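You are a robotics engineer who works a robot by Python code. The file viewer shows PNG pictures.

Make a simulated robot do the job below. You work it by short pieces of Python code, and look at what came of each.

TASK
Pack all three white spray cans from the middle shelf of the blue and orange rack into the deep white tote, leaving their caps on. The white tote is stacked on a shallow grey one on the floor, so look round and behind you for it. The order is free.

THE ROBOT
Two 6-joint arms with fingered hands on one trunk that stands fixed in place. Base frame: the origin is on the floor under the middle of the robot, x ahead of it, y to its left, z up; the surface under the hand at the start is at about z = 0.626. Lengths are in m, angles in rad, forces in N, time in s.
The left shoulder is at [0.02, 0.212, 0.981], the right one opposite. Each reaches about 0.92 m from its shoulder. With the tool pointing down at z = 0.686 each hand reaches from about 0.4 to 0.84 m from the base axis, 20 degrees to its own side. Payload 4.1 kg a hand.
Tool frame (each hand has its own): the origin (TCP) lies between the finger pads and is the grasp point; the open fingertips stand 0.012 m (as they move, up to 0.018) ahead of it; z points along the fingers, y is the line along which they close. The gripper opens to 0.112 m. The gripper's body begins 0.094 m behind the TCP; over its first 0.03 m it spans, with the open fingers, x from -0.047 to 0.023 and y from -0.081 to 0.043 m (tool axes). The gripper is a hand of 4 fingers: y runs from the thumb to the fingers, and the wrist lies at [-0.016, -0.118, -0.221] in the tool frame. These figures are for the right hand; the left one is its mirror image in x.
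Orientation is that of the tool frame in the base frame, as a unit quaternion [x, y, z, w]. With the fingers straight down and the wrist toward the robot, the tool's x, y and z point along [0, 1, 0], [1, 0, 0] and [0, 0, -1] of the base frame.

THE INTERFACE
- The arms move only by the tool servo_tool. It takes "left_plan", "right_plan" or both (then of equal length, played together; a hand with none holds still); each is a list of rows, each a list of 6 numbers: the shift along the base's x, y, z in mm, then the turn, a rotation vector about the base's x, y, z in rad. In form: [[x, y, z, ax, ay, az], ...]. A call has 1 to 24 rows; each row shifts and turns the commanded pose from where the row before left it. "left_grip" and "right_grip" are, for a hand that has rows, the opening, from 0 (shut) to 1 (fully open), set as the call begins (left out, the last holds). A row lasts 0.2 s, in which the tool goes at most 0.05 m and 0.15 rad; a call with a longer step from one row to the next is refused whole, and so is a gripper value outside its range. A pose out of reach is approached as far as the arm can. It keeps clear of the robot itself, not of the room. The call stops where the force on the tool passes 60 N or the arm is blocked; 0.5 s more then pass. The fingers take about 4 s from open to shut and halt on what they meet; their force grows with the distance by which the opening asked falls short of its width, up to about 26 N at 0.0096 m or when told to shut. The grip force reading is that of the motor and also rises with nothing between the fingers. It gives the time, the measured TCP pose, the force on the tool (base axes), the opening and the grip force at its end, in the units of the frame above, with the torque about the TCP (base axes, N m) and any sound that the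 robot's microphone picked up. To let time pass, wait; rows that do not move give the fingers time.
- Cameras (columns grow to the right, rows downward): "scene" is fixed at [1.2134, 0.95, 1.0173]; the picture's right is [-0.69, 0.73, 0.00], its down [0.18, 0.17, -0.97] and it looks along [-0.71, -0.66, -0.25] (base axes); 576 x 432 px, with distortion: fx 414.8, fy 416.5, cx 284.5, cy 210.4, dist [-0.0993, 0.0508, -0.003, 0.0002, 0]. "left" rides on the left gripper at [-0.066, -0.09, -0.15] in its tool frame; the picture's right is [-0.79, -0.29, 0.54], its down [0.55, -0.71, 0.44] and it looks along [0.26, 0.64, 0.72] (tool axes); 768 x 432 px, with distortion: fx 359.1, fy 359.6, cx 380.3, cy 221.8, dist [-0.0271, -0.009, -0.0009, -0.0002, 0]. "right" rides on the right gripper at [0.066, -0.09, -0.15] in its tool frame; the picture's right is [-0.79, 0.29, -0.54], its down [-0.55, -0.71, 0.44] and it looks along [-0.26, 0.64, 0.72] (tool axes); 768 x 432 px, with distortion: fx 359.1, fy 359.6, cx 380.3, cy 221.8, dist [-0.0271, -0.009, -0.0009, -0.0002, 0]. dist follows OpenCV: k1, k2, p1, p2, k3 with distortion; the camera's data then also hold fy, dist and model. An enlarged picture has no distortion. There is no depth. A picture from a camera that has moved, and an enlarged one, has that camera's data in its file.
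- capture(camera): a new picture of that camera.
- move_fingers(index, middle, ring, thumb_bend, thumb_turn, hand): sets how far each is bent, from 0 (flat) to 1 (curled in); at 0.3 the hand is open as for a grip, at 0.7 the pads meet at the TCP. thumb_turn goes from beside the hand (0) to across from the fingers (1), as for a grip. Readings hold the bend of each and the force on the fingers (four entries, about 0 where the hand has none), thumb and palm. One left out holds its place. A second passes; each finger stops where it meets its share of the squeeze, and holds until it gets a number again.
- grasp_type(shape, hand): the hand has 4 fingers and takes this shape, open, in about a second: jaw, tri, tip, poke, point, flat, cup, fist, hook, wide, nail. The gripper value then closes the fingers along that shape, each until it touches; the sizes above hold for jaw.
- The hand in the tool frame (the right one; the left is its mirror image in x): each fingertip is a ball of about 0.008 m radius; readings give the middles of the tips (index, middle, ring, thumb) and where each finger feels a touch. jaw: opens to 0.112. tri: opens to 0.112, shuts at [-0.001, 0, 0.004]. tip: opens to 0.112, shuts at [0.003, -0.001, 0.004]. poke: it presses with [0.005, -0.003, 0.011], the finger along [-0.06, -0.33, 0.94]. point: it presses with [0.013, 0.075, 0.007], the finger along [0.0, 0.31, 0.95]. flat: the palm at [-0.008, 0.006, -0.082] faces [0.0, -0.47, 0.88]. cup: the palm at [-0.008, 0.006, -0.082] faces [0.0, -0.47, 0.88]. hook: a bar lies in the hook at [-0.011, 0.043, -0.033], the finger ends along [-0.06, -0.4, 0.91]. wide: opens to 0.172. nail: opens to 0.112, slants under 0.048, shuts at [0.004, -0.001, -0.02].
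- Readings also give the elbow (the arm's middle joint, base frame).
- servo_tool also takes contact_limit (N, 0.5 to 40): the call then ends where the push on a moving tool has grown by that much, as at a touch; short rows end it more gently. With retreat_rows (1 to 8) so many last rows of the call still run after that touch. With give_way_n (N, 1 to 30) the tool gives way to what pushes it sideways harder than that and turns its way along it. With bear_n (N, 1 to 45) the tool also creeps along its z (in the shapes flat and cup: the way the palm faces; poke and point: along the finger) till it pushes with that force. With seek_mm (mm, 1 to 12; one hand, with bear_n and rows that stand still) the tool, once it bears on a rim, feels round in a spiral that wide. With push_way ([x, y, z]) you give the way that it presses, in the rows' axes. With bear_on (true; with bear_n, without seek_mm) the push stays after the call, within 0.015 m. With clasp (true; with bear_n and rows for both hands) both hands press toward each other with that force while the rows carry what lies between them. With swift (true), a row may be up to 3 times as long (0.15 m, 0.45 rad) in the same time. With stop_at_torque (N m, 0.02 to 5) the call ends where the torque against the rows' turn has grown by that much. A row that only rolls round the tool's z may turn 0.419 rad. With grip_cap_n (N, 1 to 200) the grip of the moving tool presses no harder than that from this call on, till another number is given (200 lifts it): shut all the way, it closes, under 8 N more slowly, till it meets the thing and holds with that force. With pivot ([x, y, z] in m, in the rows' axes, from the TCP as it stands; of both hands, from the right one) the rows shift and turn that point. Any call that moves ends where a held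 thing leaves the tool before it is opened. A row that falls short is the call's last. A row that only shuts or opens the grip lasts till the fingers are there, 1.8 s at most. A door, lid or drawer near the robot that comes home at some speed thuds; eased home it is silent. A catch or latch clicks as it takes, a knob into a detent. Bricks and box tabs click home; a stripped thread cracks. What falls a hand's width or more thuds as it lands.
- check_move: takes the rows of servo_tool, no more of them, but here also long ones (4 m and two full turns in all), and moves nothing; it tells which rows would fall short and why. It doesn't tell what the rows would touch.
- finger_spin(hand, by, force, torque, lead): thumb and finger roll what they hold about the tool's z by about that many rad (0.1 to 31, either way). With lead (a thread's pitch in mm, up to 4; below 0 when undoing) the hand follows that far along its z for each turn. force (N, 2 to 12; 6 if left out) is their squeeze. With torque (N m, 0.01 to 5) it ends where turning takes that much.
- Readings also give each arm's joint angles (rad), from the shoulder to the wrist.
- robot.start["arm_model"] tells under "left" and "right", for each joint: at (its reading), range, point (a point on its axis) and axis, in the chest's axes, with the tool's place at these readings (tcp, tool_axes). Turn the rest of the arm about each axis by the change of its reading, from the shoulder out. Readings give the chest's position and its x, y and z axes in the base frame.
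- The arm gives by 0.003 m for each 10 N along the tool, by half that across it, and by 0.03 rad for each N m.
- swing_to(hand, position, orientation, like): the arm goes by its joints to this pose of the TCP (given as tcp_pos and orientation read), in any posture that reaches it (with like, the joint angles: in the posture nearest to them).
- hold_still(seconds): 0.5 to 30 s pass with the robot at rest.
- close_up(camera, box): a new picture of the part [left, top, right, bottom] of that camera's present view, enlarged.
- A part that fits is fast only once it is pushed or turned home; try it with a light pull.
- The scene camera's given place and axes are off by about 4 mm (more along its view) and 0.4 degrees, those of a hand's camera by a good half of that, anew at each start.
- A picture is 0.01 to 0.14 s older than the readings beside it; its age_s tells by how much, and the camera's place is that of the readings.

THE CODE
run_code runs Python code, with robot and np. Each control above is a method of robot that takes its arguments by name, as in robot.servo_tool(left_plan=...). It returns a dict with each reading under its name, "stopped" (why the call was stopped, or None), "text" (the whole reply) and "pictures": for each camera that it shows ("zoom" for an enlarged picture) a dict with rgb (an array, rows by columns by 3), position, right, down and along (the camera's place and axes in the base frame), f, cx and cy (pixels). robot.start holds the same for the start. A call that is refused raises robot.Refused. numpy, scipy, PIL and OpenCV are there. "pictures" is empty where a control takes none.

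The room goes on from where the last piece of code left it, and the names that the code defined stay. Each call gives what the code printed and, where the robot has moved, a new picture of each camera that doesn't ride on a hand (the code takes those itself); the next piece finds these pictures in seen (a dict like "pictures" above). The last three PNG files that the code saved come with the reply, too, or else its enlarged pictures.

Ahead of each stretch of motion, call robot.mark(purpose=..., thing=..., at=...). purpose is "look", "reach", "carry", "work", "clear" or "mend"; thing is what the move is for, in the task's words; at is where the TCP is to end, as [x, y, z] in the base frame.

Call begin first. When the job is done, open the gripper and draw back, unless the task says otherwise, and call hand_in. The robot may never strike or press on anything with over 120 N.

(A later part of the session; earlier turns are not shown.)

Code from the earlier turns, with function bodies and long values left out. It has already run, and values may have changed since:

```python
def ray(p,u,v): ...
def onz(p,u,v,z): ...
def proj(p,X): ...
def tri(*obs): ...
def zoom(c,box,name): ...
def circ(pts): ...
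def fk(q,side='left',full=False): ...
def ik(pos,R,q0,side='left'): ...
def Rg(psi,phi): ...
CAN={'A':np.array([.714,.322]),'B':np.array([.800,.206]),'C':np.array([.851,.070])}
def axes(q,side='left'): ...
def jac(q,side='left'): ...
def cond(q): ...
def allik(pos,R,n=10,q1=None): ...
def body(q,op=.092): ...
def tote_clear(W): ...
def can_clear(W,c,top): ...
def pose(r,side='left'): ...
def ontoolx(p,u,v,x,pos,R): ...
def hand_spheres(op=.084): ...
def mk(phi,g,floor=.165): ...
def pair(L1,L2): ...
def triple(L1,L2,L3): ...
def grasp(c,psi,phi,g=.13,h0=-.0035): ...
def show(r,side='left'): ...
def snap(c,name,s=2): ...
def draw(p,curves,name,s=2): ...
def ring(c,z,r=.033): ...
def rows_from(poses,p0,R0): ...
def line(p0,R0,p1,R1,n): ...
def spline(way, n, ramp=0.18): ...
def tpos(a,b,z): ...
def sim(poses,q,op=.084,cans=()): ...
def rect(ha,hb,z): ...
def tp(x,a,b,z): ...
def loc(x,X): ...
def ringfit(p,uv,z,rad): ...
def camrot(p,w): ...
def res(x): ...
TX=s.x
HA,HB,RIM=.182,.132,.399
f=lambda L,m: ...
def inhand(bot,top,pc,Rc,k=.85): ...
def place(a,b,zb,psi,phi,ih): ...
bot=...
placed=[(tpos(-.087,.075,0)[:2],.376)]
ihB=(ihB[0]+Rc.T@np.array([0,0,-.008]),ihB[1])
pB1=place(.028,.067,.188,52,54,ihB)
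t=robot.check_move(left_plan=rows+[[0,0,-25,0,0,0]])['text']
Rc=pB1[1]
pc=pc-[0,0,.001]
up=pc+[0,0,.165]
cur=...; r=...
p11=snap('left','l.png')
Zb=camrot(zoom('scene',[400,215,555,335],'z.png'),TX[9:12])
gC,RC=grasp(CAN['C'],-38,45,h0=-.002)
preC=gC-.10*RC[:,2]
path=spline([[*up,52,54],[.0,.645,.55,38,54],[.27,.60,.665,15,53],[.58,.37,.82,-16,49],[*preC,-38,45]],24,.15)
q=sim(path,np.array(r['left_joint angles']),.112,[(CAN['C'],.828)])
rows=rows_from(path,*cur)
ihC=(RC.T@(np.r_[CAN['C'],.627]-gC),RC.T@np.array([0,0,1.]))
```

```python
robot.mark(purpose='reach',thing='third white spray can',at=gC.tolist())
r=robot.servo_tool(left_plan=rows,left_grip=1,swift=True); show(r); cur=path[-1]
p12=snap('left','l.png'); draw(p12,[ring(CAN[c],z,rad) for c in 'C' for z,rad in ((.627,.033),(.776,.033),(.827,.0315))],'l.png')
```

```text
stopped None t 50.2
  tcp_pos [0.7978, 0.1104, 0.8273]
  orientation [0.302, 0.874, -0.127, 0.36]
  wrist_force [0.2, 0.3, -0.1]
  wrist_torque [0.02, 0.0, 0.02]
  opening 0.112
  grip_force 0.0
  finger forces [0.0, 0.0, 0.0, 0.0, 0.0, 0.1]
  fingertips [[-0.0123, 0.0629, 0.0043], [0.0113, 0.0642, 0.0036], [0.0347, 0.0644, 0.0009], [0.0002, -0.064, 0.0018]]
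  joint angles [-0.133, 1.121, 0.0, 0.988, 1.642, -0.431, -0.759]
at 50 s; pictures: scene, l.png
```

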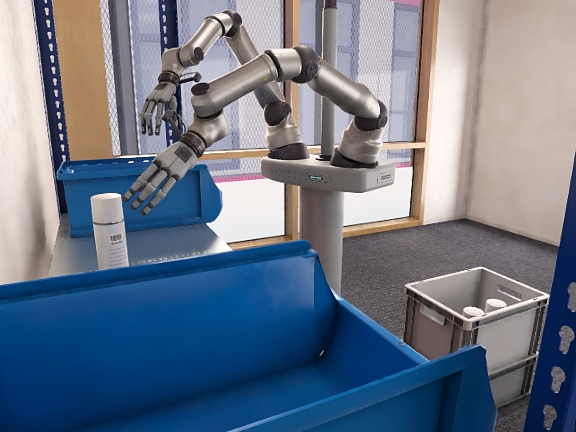

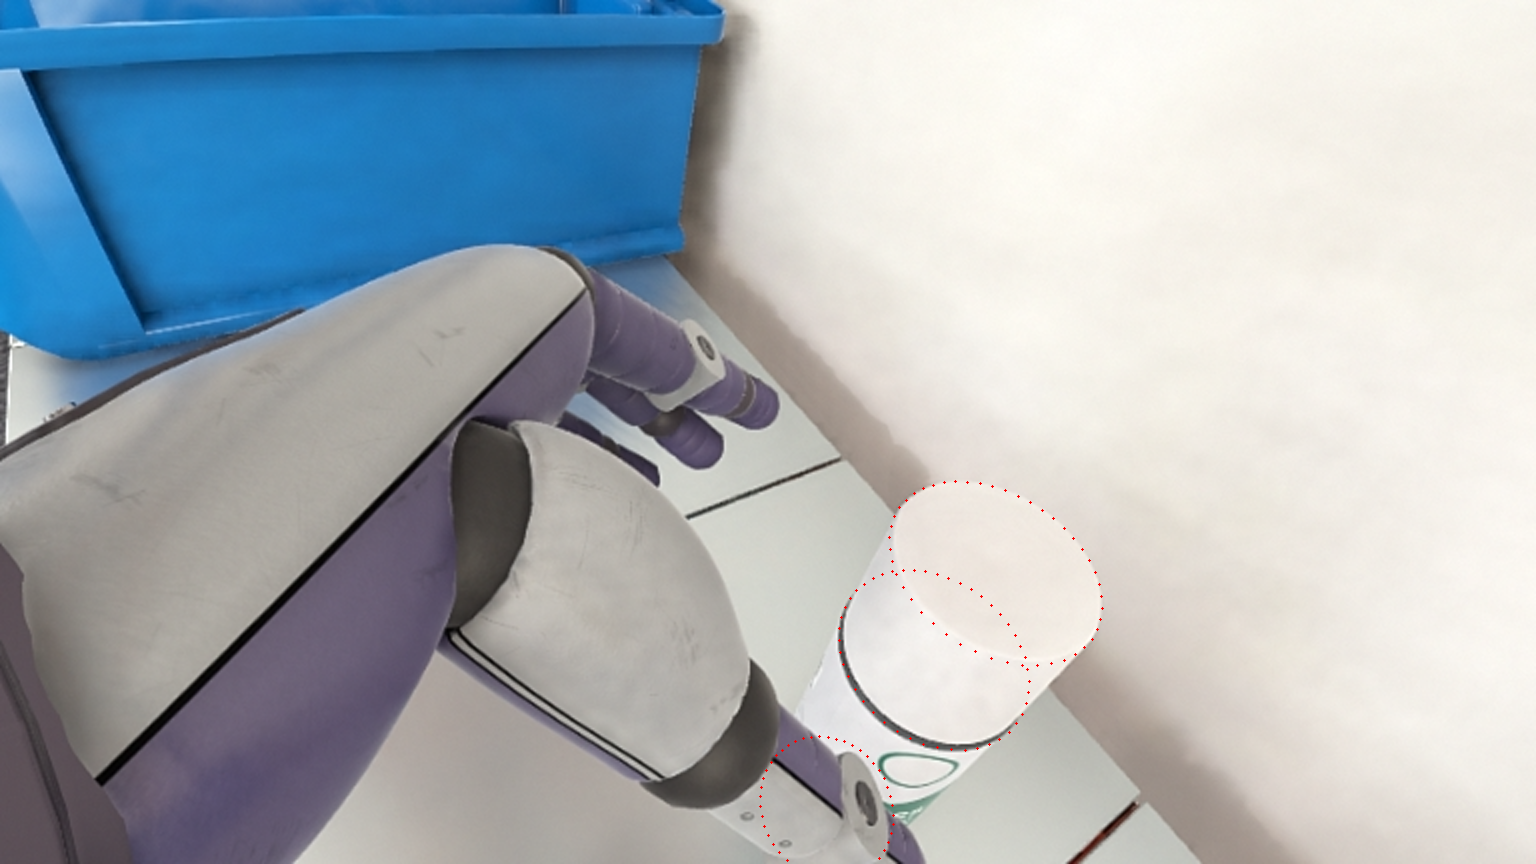

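```python
r=robot.servo_tool(left_plan=rows_from(line(*cur,gC,RC,7),*cur)); show(r)
if r['stopped'] is None and max(r['left_finger forces'])<1 and np.linalg.norm(pose(r)[0]-gC)<.004:
    r=robot.servo_tool(left_plan=[[0]*6],left_grip=0,grip_cap_n=24); show(r); print(r.get('left_touch'))
p13=snap('left','l.png'); Z=zoom('scene',[70,140,210,270],'z.png')
hov=tpos(.108,-.015,.562)
path=spline([[*gC,-38,45],[.832,.085,.795,-36,45],[.60,.39,.80,-8,45],[.29,.63,.68,25,45],[.0,.69,.605,70,45],[*hov,120,45]],34,.14)
sim(path,np.array(r['left_joint angles']))
rows=rows_from(path,gC,RC); print(np.linalg.norm(np.array(rows)[:,:3],axis=1).round(0),np.linalg.norm(np.array(rows)[:,3:],axis=1).round(2))
print(robot.check_move(left_plan=rows_from(path[1::2],gC,RC))['text'])
```

```text
stopped None t 51.9
  tcp_pos [0.8541, 0.0699, 0.7561]
  orientation [0.301, 0.874, -0.126, 0.359]
  wrist_force [0.1, -1.0, 0.8]
  wrist_torque [-0.02, 0.04, -0.01]
  opening 0.112
  grip_force 0.1
  finger forces [0.0, 0.1, 0.1, 0.1, 0.0, 0.1]
  fingertips [[-0.0123, 0.0629, 0.0043], [0.0113, 0.0642, 0.0036], [0.0347, 0.0644, 0.0009], [0.0002, -0.064, 0.0018]]
  joint angles [-0.103, 1.518, 0.0, 0.361, 2.107, -0.476, -1.285]
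stopped None t 55.0
  tcp_pos [0.8542, 0.0698, 0.7559]
  orientation [0.302, 0.874, -0.126, 0.36]
  wrist_force [-0.4, 1.0, 0.8]
  wrist_torque [0.03, -0.01, -0.01]
  opening 0.0555
  grip_force 24.3
  finger forces [12.9, 7.8, 3.7, 0.0, 23.5, 0.1]
  fingertips [[-0.0093, 0.033, 0.0034], [0.0113, 0.036, 0.0037], [0.0306, 0.0312, 0.0011], [0.0004, -0.0402, 0.0037]]
  joint angles [-0.103, 1.518, 0.0, 0.363, 2.101, -0.473, -1.283]
[[-0.0086, 0.0288, 0.0045], [0.0106, 0.0304, 0.0039], [0.0286, 0.0261, 0.0019], [-0.0003, -0.034, 0.0032]]
z.png (435, 576, 3) {'position': array([1.2134, 0.95  , 1.0173]), 'right': array([-0.6855,  0.7281,  0.    ]), 'down': array([ 0.18  ,  0.1695, -0.9689]), 'along': array([-0.7055, -0.6642, -0.2473]), 'f': 1358.9, 'cx': 771.3, 'cy': 234.1, 'age_s': 0.075}
[0.847 0.073 0.768] [-0.12  1.44  0.5   1.97 -0.47 -1.13] 0.0 0.035 tote 0.795 []
[0.837 0.081 0.786] [-0.14  1.35  0.63  1.87 -0.48 -1.  ] 0.0 0.04 tote 0.813 []
[0.822 0.094 0.809] [-0.15  1.25  0.78  1.76 -0.5  -0.86] 0.0 0.045 tote 0.833 []
[0.801 0.118 0.831] [-0.16  1.14  0.96  1.64 -0.54 -0.69] 0.0 0.05 tote 0.847 []
[0.773 0.153 0.846] [-0.15  1.02  1.15  1.51 -0.58 -0.51] 0.0 0.054 tote 0.831 []
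[0.744 0.193 0.85 ] [-0.13  0.94  1.32  1.38 -0.62 -0.34] 0.0 0.058 tote 0.808 []
[0.716 0.233 0.847] [-0.1   0.87  1.46  1.28 -0.67 -0.18] 0.0 0.062 tote 0.781 []
[0.688 0.273 0.839] [-0.05  0.82  1.59  1.18 -0.71 -0.04] 0.0 0.066 tote 0.753 []
[0.66  0.312 0.828] [-0.    0.79  1.7   1.08 -0.75  0.08] 0.0 0.07 tote 0.722 []
[0.632 0.35  0.815] [ 0.06  0.76  1.79  0.99 -0.8   0.2 ] 0.0 0.074 tote 0.686 []
[0.602 0.387 0.801] [ 0.12  0.75  1.88  0.91 -0.85  0.31] 0.0 0.078 tote 0.645 []
[0.572 0.423 0.787] [ 0.2   0.74  1.96  0.83 -0.89  0.41] 0.0 0.083 tote 0.604 []
[0.54  0.457 0.772] [ 0.27  0.74  2.03  0.76 -0.95  0.5 ] 0.0 0.087 tote 0.563 []
[0.506 0.49  0.758] [ 0.36  0.74  2.09  0.69 -1.    0.58] 0.0 0.091 tote 0.522 []
[0.47  0.521 0.743] [ 0.44  0.75  2.14  0.63 -1.06  0.66] 0.0 0.096 tote 0.482 []
[0.433 0.549 0.729] [ 0.53  0.77  2.19  0.57 -1.11  0.72] 0.0 0.1 tote 0.442 []
[0.394 0.575 0.714] [ 0.63  0.79  2.22  0.53 -1.17  0.78] 0.0 0.103 tote 0.403 []
[0.353 0.599 0.7  ] [ 0.72  0.81  2.25  0.49 -1.22  0.84] 0.0 0.106 tote 0.366 []
[0.311 0.62  0.687] [ 0.81  0.84  2.26  0.46 -1.27  0.89] 0.0 0.109 tote 0.33 []
[0.267 0.64  0.673] [ 0.9   0.87  2.27  0.44 -1.31  0.93] 0.0 0.111 tote 0.294 []
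[0.223 0.657 0.66 ] [ 0.99  0.9   2.26  0.45 -1.33  0.98] 0.0 0.113 tote 0.263 []
[0.178 0.671 0.647] [ 1.06  0.93  2.24  0.47 -1.34  1.03] 0.0 0.115 tote 0.237 []
[0.131 0.682 0.635] [ 1.14  0.96  2.2   0.51 -1.34  1.07] 0.0 0.115 tote 0.218 []
[0.084 0.689 0.623] [ 1.21  0.99  2.17  0.56 -1.32  1.12] 0.0 0.116 tote 0.2 []
[0.036 0.692 0.613] [ 1.28  1.01  2.13  0.61 -1.3   1.16] 0.0 0.115 tote 0.183 []
[-0.012  0.689  0.603] [ 1.35  1.04  2.1   0.65 -1.28  1.2 ] 0.0 0.114 tote 0.169 []
[-0.06   0.679  0.594] [ 1.41  1.06  2.07  0.7  -1.25  1.23] 0.0 0.113 tote 0.159 []
[-0.106  0.665  0.586] [ 1.48  1.08  2.04  0.75 -1.22  1.27] 0.0 0.111 tote 0.155 []
[-0.151  0.647  0.58 ] [ 1.56  1.1   2.01  0.8  -1.18  1.3 ] 0.0 0.108 tote 0.162 []
[-0.194  0.627  0.574] [ 1.63  1.12  1.98  0.85 -1.14  1.32] 0.0 0.105 tote 0.168 []
[-0.228  0.61   0.569] [ 1.69  1.13  1.95  0.89 -1.1   1.32] 0.0 0.102 tote 0.162 []
[-0.255  0.596  0.566] [ 1.74  1.14  1.91  0.92 -1.06  1.32] 0.0 0.099 tote 0.151 []
[-0.274  0.585  0.564] [ 1.78  1.14  1.89  0.95 -1.03  1.31] 0.0 0.096 tote 0.144 []
[-0.287  0.578  0.562] [ 1.8   1.15  1.87  0.97 -1.01  1.3 ] 0.0 0.095 tote 0.14 []
[14. 22. 30. 39. 47. 49. 49. 49. 49. 49. 49. 49. 49. 49. 49. 49. 49. 49. 49. 49. 49. 49. 49. 49. 49. 49. 49. 49. 49. 47. 39. 31. 22. 14.] [0.01 0.02 0.03 0.04 0.06 0.06 0.06 0.06 0.06 0.06 0.06 0.06 0.06 0.06 0.06 0.07 0.07 0.08 0.08 0.09 0.11 0.12 0.13 0.14 0.14 0.14 0.14 0.14 0.14 0.13 0.11
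 0.09 0.06 0.04]
every row is in reach
left fingertips at the last pose, as now bent (base frame): [[-0.319, 0.569, 0.566], [-0.314, 0.556, 0.552], [-0.301, 0.544, 0.541], [-0.252, 0.6, 0.561]]
at 55 s; pictures: scene, l.png, z.png
```

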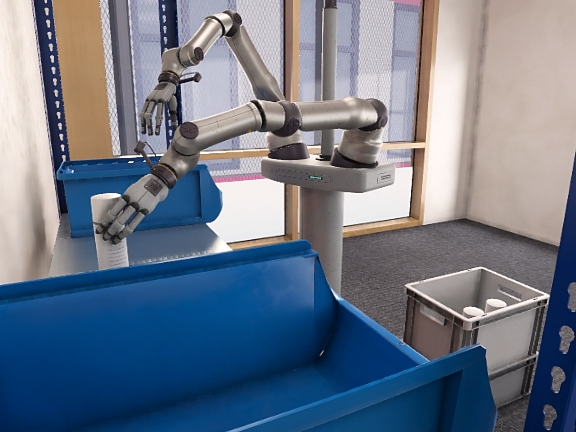

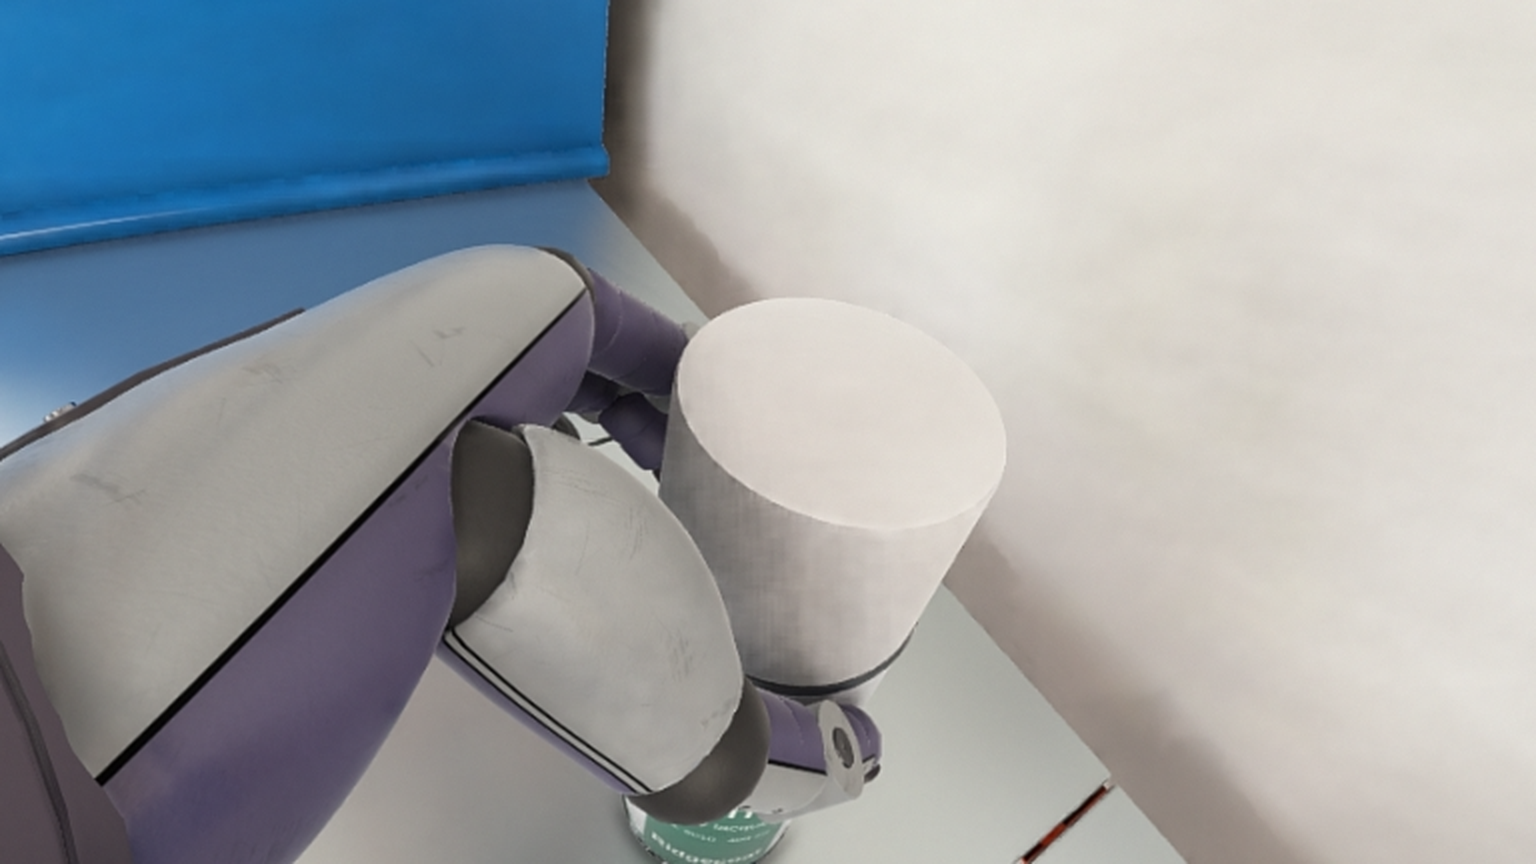

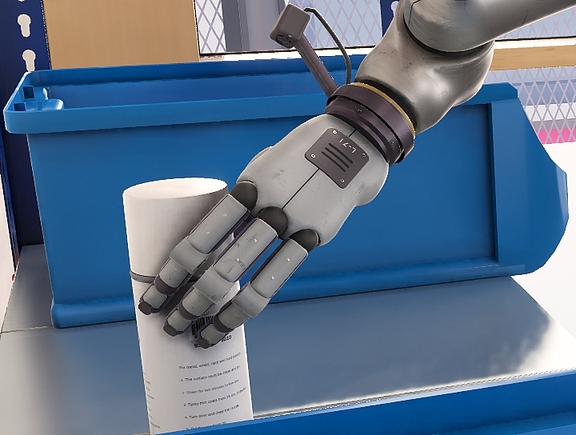

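```python
mid=[.605,.375,.80,-9,45]
s1=spline([[*gC,-38,45],[.834,.086,.785,-36,45],[.75,.195,.806,-26,45],mid],11,.25)
s2=spline([mid,[.29,.60,.68,27,45],[.0,.655,.605,74,45],[*hov,120,45]],24,.14)
r1=rows_from(s1,gC,RC); r2=rows_from(s2,*s1[-1]); A_=np.array(r1+r2)
mx=np.linalg.norm(A_[:,:3],axis=1).max(),np.linalg.norm(A_[:,3:],axis=1).max(); print(mx)
q=np.array(r['left_joint angles']);Q=[]
for p,R in s1+s2: q,e=ik(p,R,q);Q.append(q)
print(np.max(Q,0))
t=robot.check_move(left_plan=rows_from((s1+s2)[::2],gC,RC))['text'];print(t)
if t.startswith('every row is in reach') and mx[0]<50 and mx[1]<.15 and np.max(Q,0)[3]<2.44:
    robot.mark(purpose='carry',thing='third white spray can',at=tpos(.11,-.02,.304).tolist())
    r=robot.servo_tool(left_plan=r1); show(r)
    if r['stopped'] is None and r['left_opening']>.048:
        r=robot.servo_tool(left_plan=r2); show(r); cur=s2[-1]
    p14=snap('left','l.png'); pc,Rc=pose(r)
    draw(p14,[rect(HA,HB,.3985)],'l.png'); Za=zoom('left',[300,370,420,432],'za.png')
    Zb=camrot(zoom('scene',[420,195,555,325],'zb.png'),TX[9:12]); hh=np.array([np.cos(np.radians(120)),np.sin(np.radians(120)),0]); cc=pc-.003*hh
    draw(Zb,[ring(cc,pc[2]-.13),ring(cc,pc[2]+.071,.0315)],'zb.png')
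```

```text
(np.float64(47.56313965266637), np.float64(0.1377510600257124))
[ 1.803   1.4264  0.      2.3217  1.9474 -0.4679  1.3566]
every row is in reach
left fingertips at the last pose, as now bent (base frame): [[-0.319, 0.569, 0.567], [-0.314, 0.556, 0.552], [-0.301, 0.544, 0.541], [-0.252, 0.6, 0.561]]
stopped None t 57.7
  tcp_pos [0.6046, 0.3772, 0.801]
  orientation [0.071, 0.921, -0.03, 0.382]
  wrist_force [-0.9, -0.4, -4.7]
  wrist_torque [0.02, -0.03, 0.04]
  opening 0.0547
  grip_force 23.8
  finger forces [12.3, 7.8, 3.9, 0.0, 24.1, 0.0]
  fingertips [[-0.0093, 0.033, 0.0034], [0.0113, 0.036, 0.0037], [0.0306, 0.0312, 0.0011], [0.0004, -0.0402, 0.0037]]
  joint angles [0.106, 0.761, 0.0, 1.878, 0.915, -0.85, 0.318]
stopped None t 62.8
  tcp_pos [-0.2843, 0.5776, 0.5626]
  orientation [0.8, -0.461, -0.332, -0.192]
  wrist_force [0.2, 0.1, -5.2]
  wrist_torque [0.05, 0.01, 0.0]
  opening 0.0544
  grip_force 23.7
  finger forces [12.9, 7.2, 3.3, 0.0, 23.6, 0.0]
  fingertips [[-0.0093, 0.033, 0.0034], [0.0113, 0.036, 0.0037], [0.0306, 0.0312, 0.0011], [0.0004, -0.0402, 0.0037]]
  joint angles [1.798, 1.147, 0.0, 1.871, 0.972, -1.012, 1.3]
za.png (435, 768, 3) {'position': array([-0.1772,  0.5721,  0.7163]), 'right': array([-0.2257,  0.9575,  0.1792]), 'down': array([ 0.6563,  0.2854, -0.6985]), 'along': array([-0.7199, -0.0401, -0.6929]), 'f': 2269.3, 'cx': 514.0, 'cy': -925.5, 'age_s': 0.093}
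zb.png (435, 576, 3) {'position': array([1.2134, 0.95  , 1.0173]), 'right': array([-0.6855,  0.7281,  0.    ]), 'down': array([ 0.18  ,  0.1695, -0.9689]), 'along': array([-0.7055, -0.6642, -0.2473]), 'f': 1337.0, 'cx': -387.0, 'cy': 49.4, 'age_s': 0.094}
at 63 s; pictures: scene, l.png, za.png, zb.png
```

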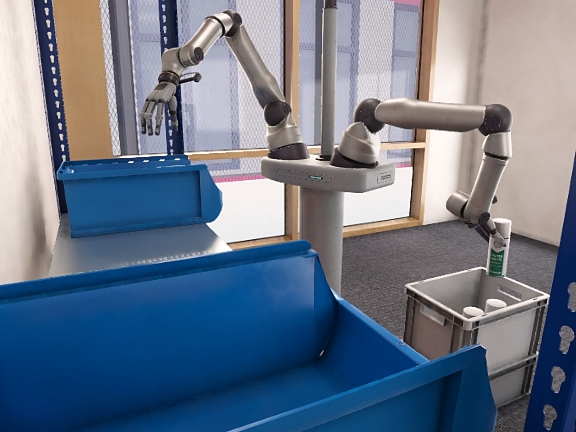

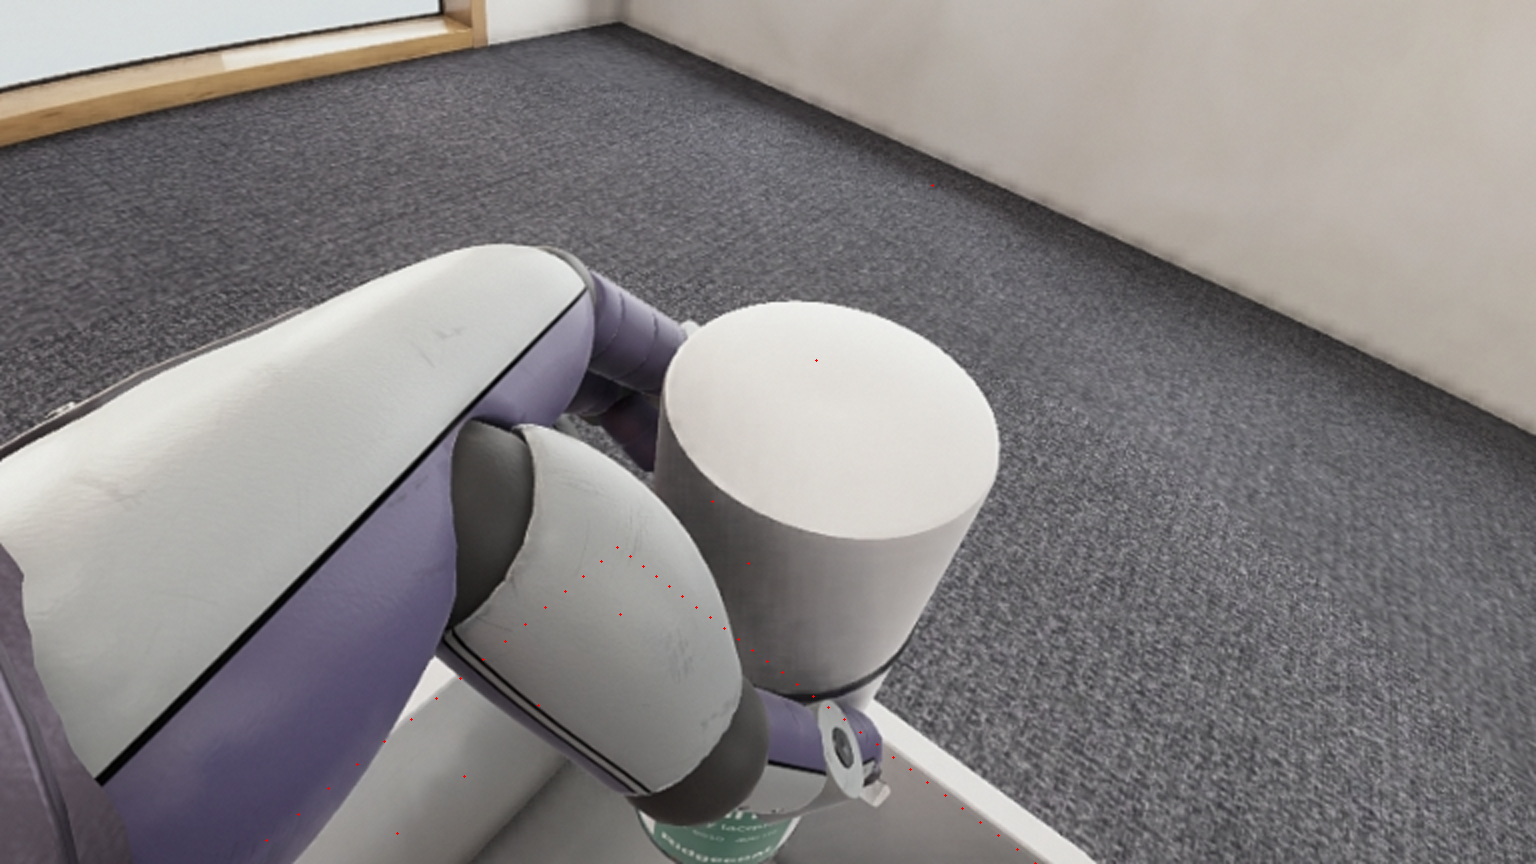

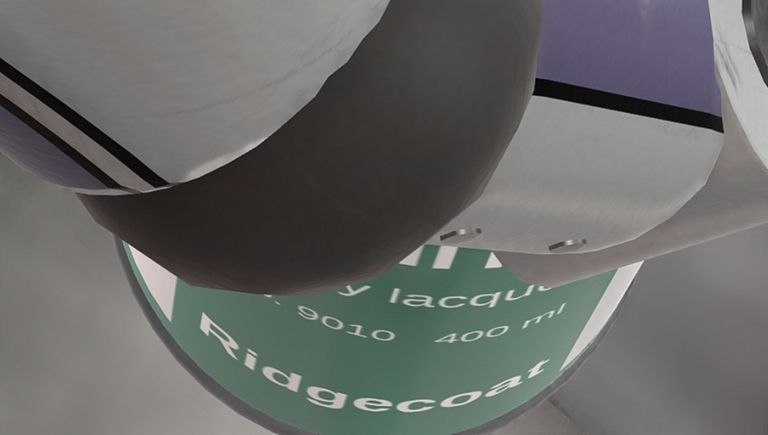

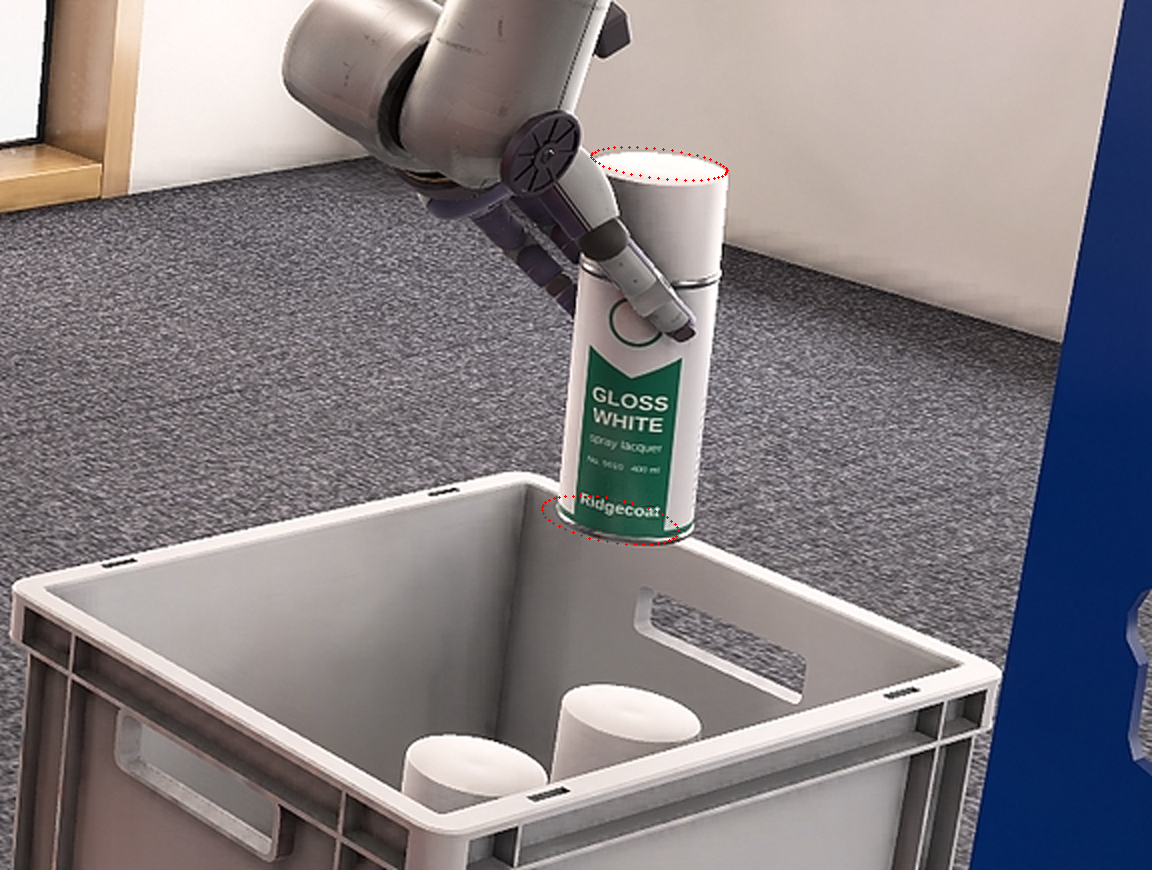

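```python
bot=ringfit(Za,[(115,238),(140,305),(190,375),(268,431),(490,432),(550,395),(605,338),(643,265)],pc[2]-.129,.033)
top=ringfit(p14,np.array([(664,390),(697,330),(795,301),(900,328),(975,388),(999,455),(965,513),(870,539),(770,515),(695,460)])/2,pc[2]+.070,.0315)
print(bot,top,pc,'tilt',np.degrees((top[0]-bot[0])/.2))
ihC=inhand(bot[0],top[0],pc,Rc,.75)
best=[]
for a in np.arange(.10,.126,.005):
  for b in np.arange(-.03,0.001,.005):
    for psi in range(115,141,5):
        p,R=place(a,b,.173,psi,45,ihC);q,e=ik(p,R,[1.79,1.9,0,.61,1.52,-.86,.7]);W=body(q,.09)
        if e<1e-4: best.append((min(tote_clear(W),*[can_clear(W,c,t) for c,t in placed]),a,b,psi))
best.sort(reverse=True);print(np.array(best[:6]))
_,a,b,psi=best[0]; pC1=place(a,b,.188,psi,45,ihC); path=line(*cur,*pC1,9)
sim(path+[place(a,b,.173,psi,45,ihC)],np.array(r['left_joint angles']),.06,placed)
rows=rows_from(path,*cur); print(robot.check_move(left_plan=rows+[[0,0,-22,0,0,0]])['text'])
```

```text
(array([-0.2858,  0.583 ]), np.float64(0.0005142573730896327)) (array([-0.2806,  0.5777]), np.float64(0.0007442326669748096)) [-0.2843  0.5776  0.5626] tilt [ 1.489  -1.5151]
[[  0.0199   0.115   -0.015  125.    ]
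 [  0.0195   0.115   -0.015  130.    ]
 [  0.0195   0.12    -0.015  130.    ]
 [  0.0191   0.115   -0.02   135.    ]
 [  0.0189   0.12    -0.02   135.    ]
 [  0.0187   0.11    -0.015  120.    ]]
[-0.287  0.578  0.547] [ 1.8   1.18  1.82  0.98 -1.01  1.29] 0.0 0.095 tote 0.13 [np.float64(0.218), np.float64(0.166)]
[-0.288  0.578  0.523] [ 1.8   1.24  1.75  0.99 -0.99  1.28] 0.0 0.094 tote 0.109 [np.float64(0.201), np.float64(0.143)]
[-0.289  0.578  0.492] [ 1.8   1.32  1.64  1.02 -0.97  1.25] 0.0 0.093 tote 0.085 [np.float64(0.181), np.float64(0.114)]
[-0.29   0.578  0.458] [ 1.79  1.41  1.52  1.06 -0.95  1.2 ] 0.0 0.091 tote 0.062 [np.float64(0.16), np.float64(0.084)]
[-0.291  0.578  0.422] [ 1.79  1.5   1.37  1.11 -0.92  1.14] 0.0 0.087 tote 0.035 [np.float64(0.13), np.float64(0.056)]
[-0.292  0.578  0.387] [ 1.8   1.59  1.21  1.17 -0.88  1.06] 0.0 0.082 tote 0.025 [np.float64(0.102), np.float64(0.038)]
[-0.293  0.578  0.356] [ 1.8   1.68  1.05  1.24 -0.86  0.97] 0.0 0.077 tote 0.024 [np.float64(0.079), np.float64(0.03)]
[-0.293  0.578  0.332] [ 1.8   1.76  0.91  1.3  -0.83  0.88] 0.0 0.07 tote 0.024 [np.float64(0.063), np.float64(0.029)]
[-0.294  0.578  0.317] [ 1.81  1.81  0.8   1.35 -0.82  0.81] 0.0 0.065 tote 0.024 [np.float64(0.051), np.float64(0.029)]
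[-0.294  0.578  0.302] [ 1.81  1.87  0.69  1.39 -0.81  0.74] 0.0 0.059 tote 0.024 [np.float64(0.04), np.float64(0.029)]
every row is in reach
left fingertips at the last pose, as now bent (base frame): [[-0.325, 0.566, 0.299], [-0.319, 0.553, 0.285], [-0.305, 0.542, 0.274], [-0.261, 0.603, 0.294]]
at 63 s; pictures: scene
```

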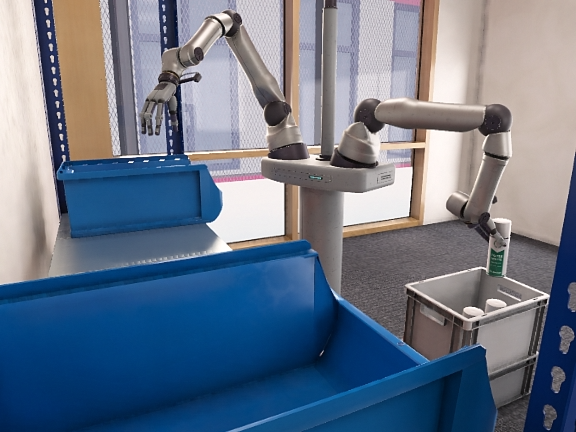

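```python
robot.mark(purpose='carry',thing='third white spray can',at=(pC1[0]-[0,0,.014]).tolist())
r=robot.servo_tool(left_plan=rows); show(r)
if r['stopped'] is None and np.linalg.norm(np.array(r['left_wrist_force'])-[0,0,-4.2])<2.5:
    r=robot.servo_tool(left_plan=[[0,0,-3,0,0,0]]*8,contact_limit=4); show(r)
p15=snap('left','l.png'); Z=zoom('scene',[400,215,555,335],'z.png')
```

```text
stopped None t 65.1
  tcp_pos [-0.2915, 0.5776, 0.3189]
  orientation [0.825, -0.427, -0.327, -0.175]
  wrist_force [-0.4, -0.8, -4.2]
  wrist_torque [-0.02, 0.05, 0.01]
  opening 0.0544
  grip_force 24.2
  finger forces [12.2, 7.7, 3.6, 0.0, 23.4, 0.0]
  fingertips [[-0.0093, 0.033, 0.0034], [0.0113, 0.036, 0.0037], [0.0306, 0.0312, 0.0011], [0.0004, -0.0402, 0.0037]]
  joint angles [1.803, 1.806, 0.0, 0.817, 1.347, -0.82, 0.824]
stopped stopped in row 7 (left hand): the force on the tool changed by as much as was asked; the commanded pose now lies on the row's line, as far along as the tool got t 67.0
  tcp_pos [-0.2919, 0.579, 0.3048]
  orientation [0.825, -0.427, -0.327, -0.175]
  wrist_force [-0.5, 0.9, -1.4]
  wrist_torque [0.0, 0.04, 0.02]
  opening 0.0537
  grip_force 24.2
  finger forces [12.3, 8.1, 3.6, 0.0, 23.8, 0.0]
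  fingertips [[-0.009, 0.0328, 0.0034], [0.0113, 0.036, 0.0037], [0.0314, 0.0296, 0.0003], [0.0004, -0.0402, 0.0037]]
  joint angles [1.806, 1.866, 0.0, 0.7, 1.398, -0.806, 0.745]
z.png (435, 576, 3) {'position': array([1.2134, 0.95  , 1.0173]), 'right': array([-0.6855,  0.7281,  0.    ]), 'down': array([ 0.18  ,  0.1695, -0.9689]), 'along': array([-0.7055, -0.6642, -0.2473]), 'f': 1438.8, 'cx': -403.3, 'cy': -16.3, 'age_s': 0.075}
at 67 s; pictures: scene, l.png, z.png
```

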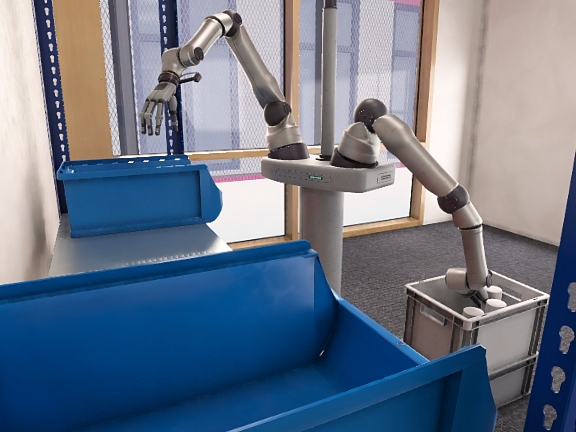

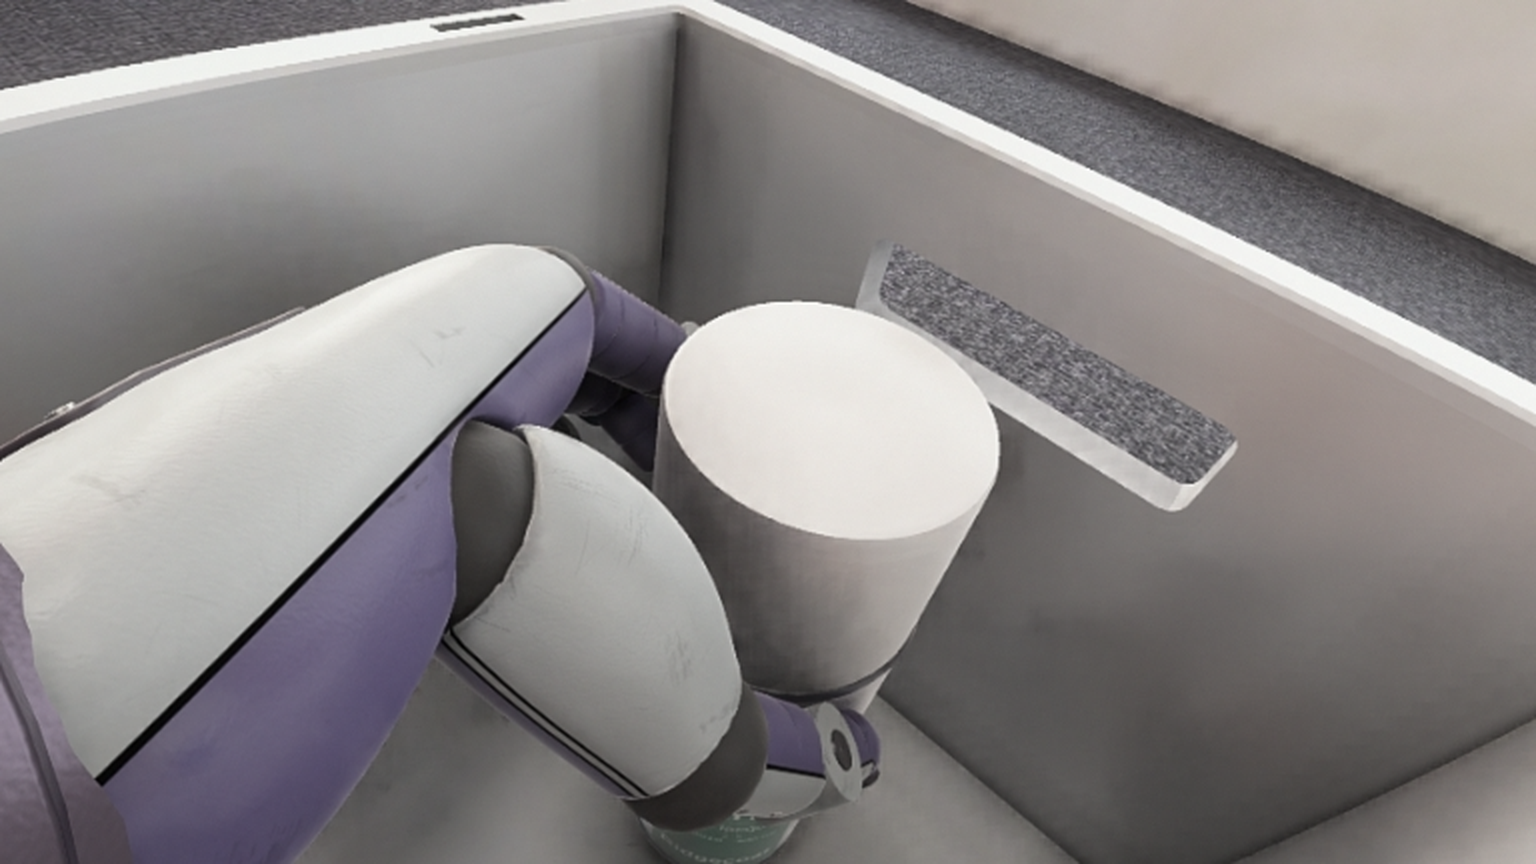

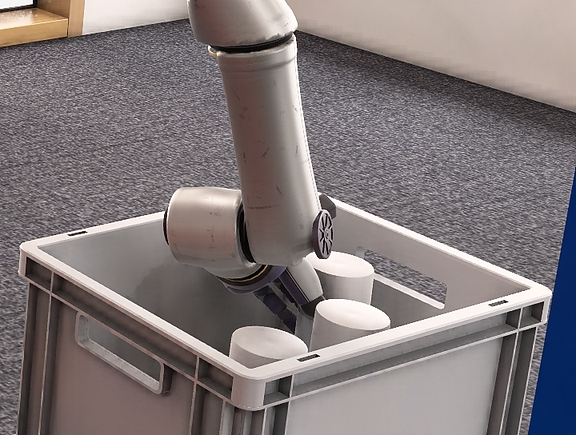

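```python
pc,_=pose(r); Rc=pC1[1]
up=pc+[.01,-.003,.30]
rows=rows_from(line(pc,Rc,up,Rc,9),pc,Rc); print(robot.check_move(left_plan=rows)['text'])
q=np.array(r['left_joint angles']);W=body(q,.112);print(tote_clear(W),[can_clear(W,c,t) for c,t in placed])
robot.mark(purpose='clear',thing='third white spray can',at=up.tolist())
r=robot.servo_tool(left_plan=[[0]*6],left_grip=.8); show(r)
if max(r['left_finger forces'])<.8 and r['left_opening']>.08:
    r=robot.servo_tool(left_plan=rows,left_grip=1 if min(can_clear(W,c,t) for c,t in placed)>.008 else .88); show(r)
p16=snap('left','l.png'); placed.append((tpos(a,b,0)[:2],.376))
Zb=camrot(zoom('scene',[400,215,555,335],'z.png'),TX[9:12]); draw(Zb,[rect(HA,HB,.3985)]+[ring(c,.375,.0315) for c,_ in placed],'z.png')
```

```text
every row is in reach
left fingertips at the last pose, as now bent (base frame): [[-0.315, 0.564, 0.606], [-0.309, 0.55, 0.592], [-0.294, 0.54, 0.582], [-0.251, 0.6, 0.601]]
0.01743491414709828 [np.float64(0.03896018437410894), np.float64(0.010014083591904057)]
stopped None t 68.6
  tcp_pos [-0.2919, 0.579, 0.3048]
  orientation [0.825, -0.427, -0.327, -0.175]
  wrist_force [-0.3, 0.1, 0.0]
  wrist_torque [-0.02, -0.02, 0.02]
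  opening 0.0897
  grip_force 0.1
  finger forces [0.0, 0.1, 0.1, 0.1, 0.0, 0.1]
  fingertips [[-0.0109, 0.0513, 0.0055], [0.0107, 0.0529, 0.0041], [0.0333, 0.0531, -0.0002], [0.0004, -0.0534, 0.0024]]
  joint angles [1.806, 1.866, 0.0, 0.7, 1.396, -0.805, 0.747]
stopped None t 70.9
  tcp_pos [-0.2823, 0.574, 0.6028]
  orientation [0.825, -0.428, -0.327, -0.174]
  wrist_force [-0.1, -0.6, 0.3]
  wrist_torque [0.02, -0.02, 0.0]
  opening 0.1121
  grip_force 0.1
  finger forces [0.0, 0.0, 0.1, 0.0, 0.1, 0.0]
  fingertips [[-0.0121, 0.0627, 0.0037], [0.0106, 0.0633, 0.005], [0.0342, 0.0647, 0.0007], [-0.0006, -0.0633, 0.0015]]
  joint angles [1.801, 1.009, 0.0, 1.936, 1.094, -0.929, 1.215]
z.png (435, 576, 3) {'position': array([1.2134, 0.95  , 1.0173]), 'right': array([-0.6855,  0.7281,  0.    ]), 'down': array([ 0.18  ,  0.1695, -0.9689]), 'along': array([-0.7055, -0.6642, -0.2473]), 'f': 1438.8, 'cx': -403.3, 'cy': -16.3, 'age_s': 0.098}
at 71 s; pictures: scene, l.png, z.png
```

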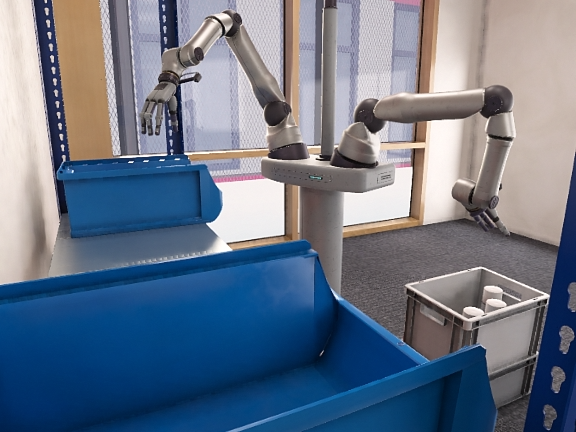

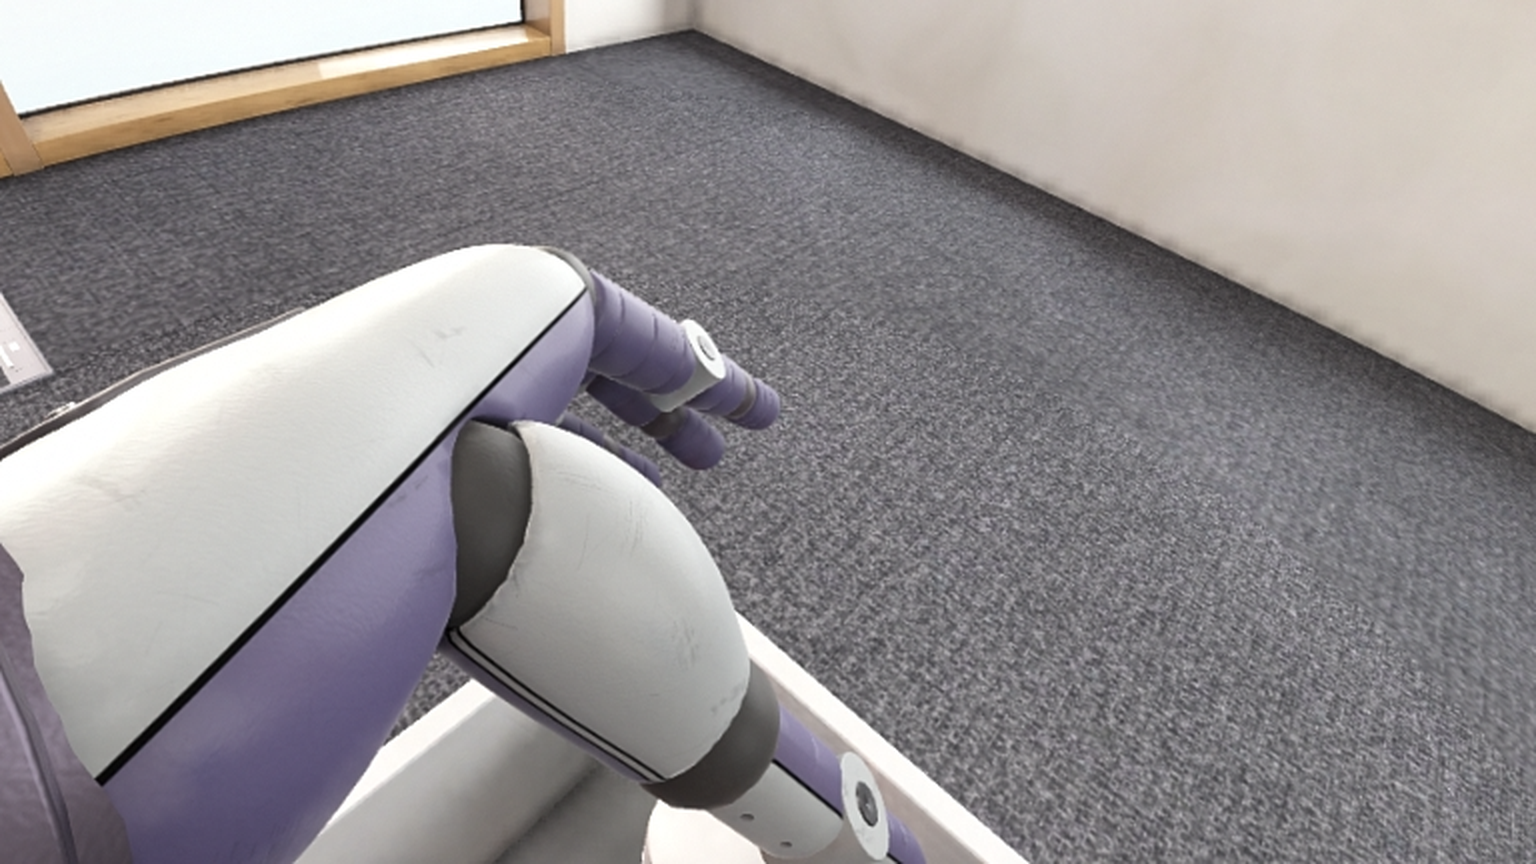

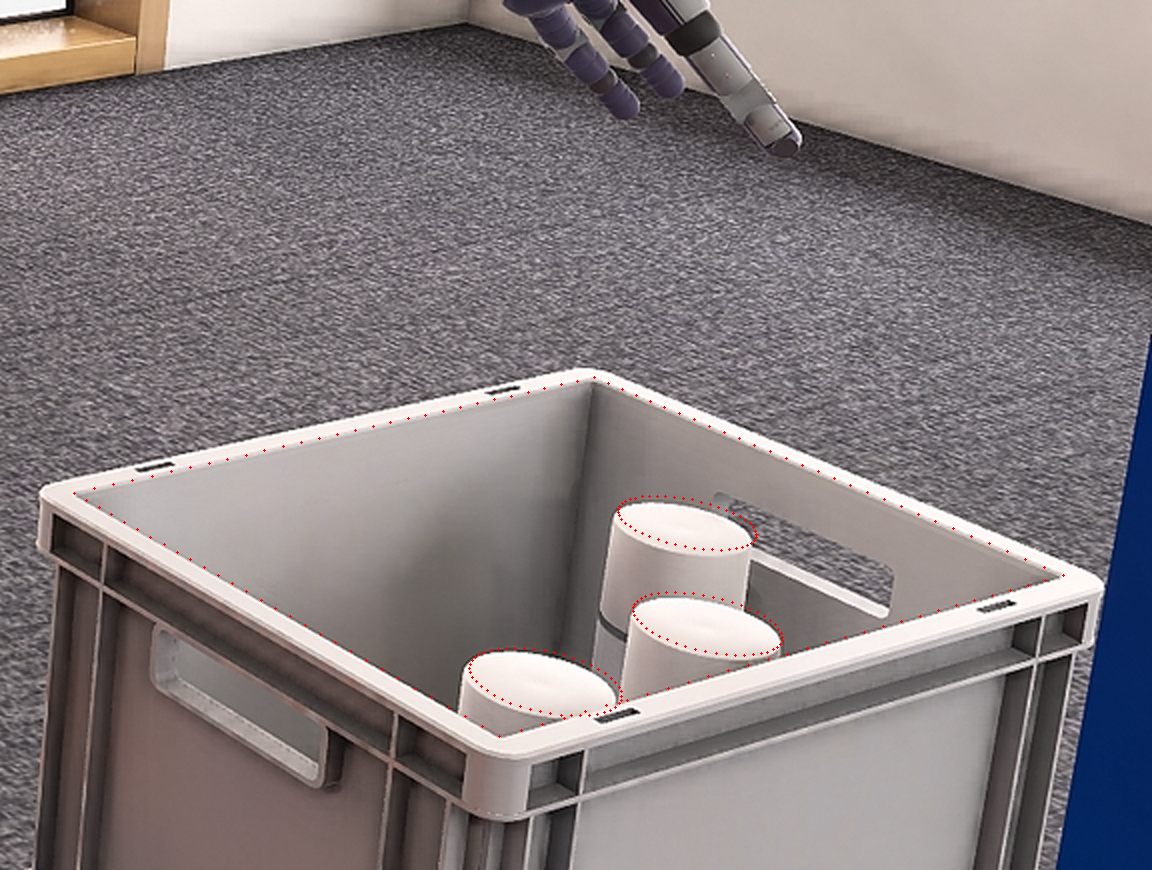

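Request:
hand_in()

```text
Handed in.
```

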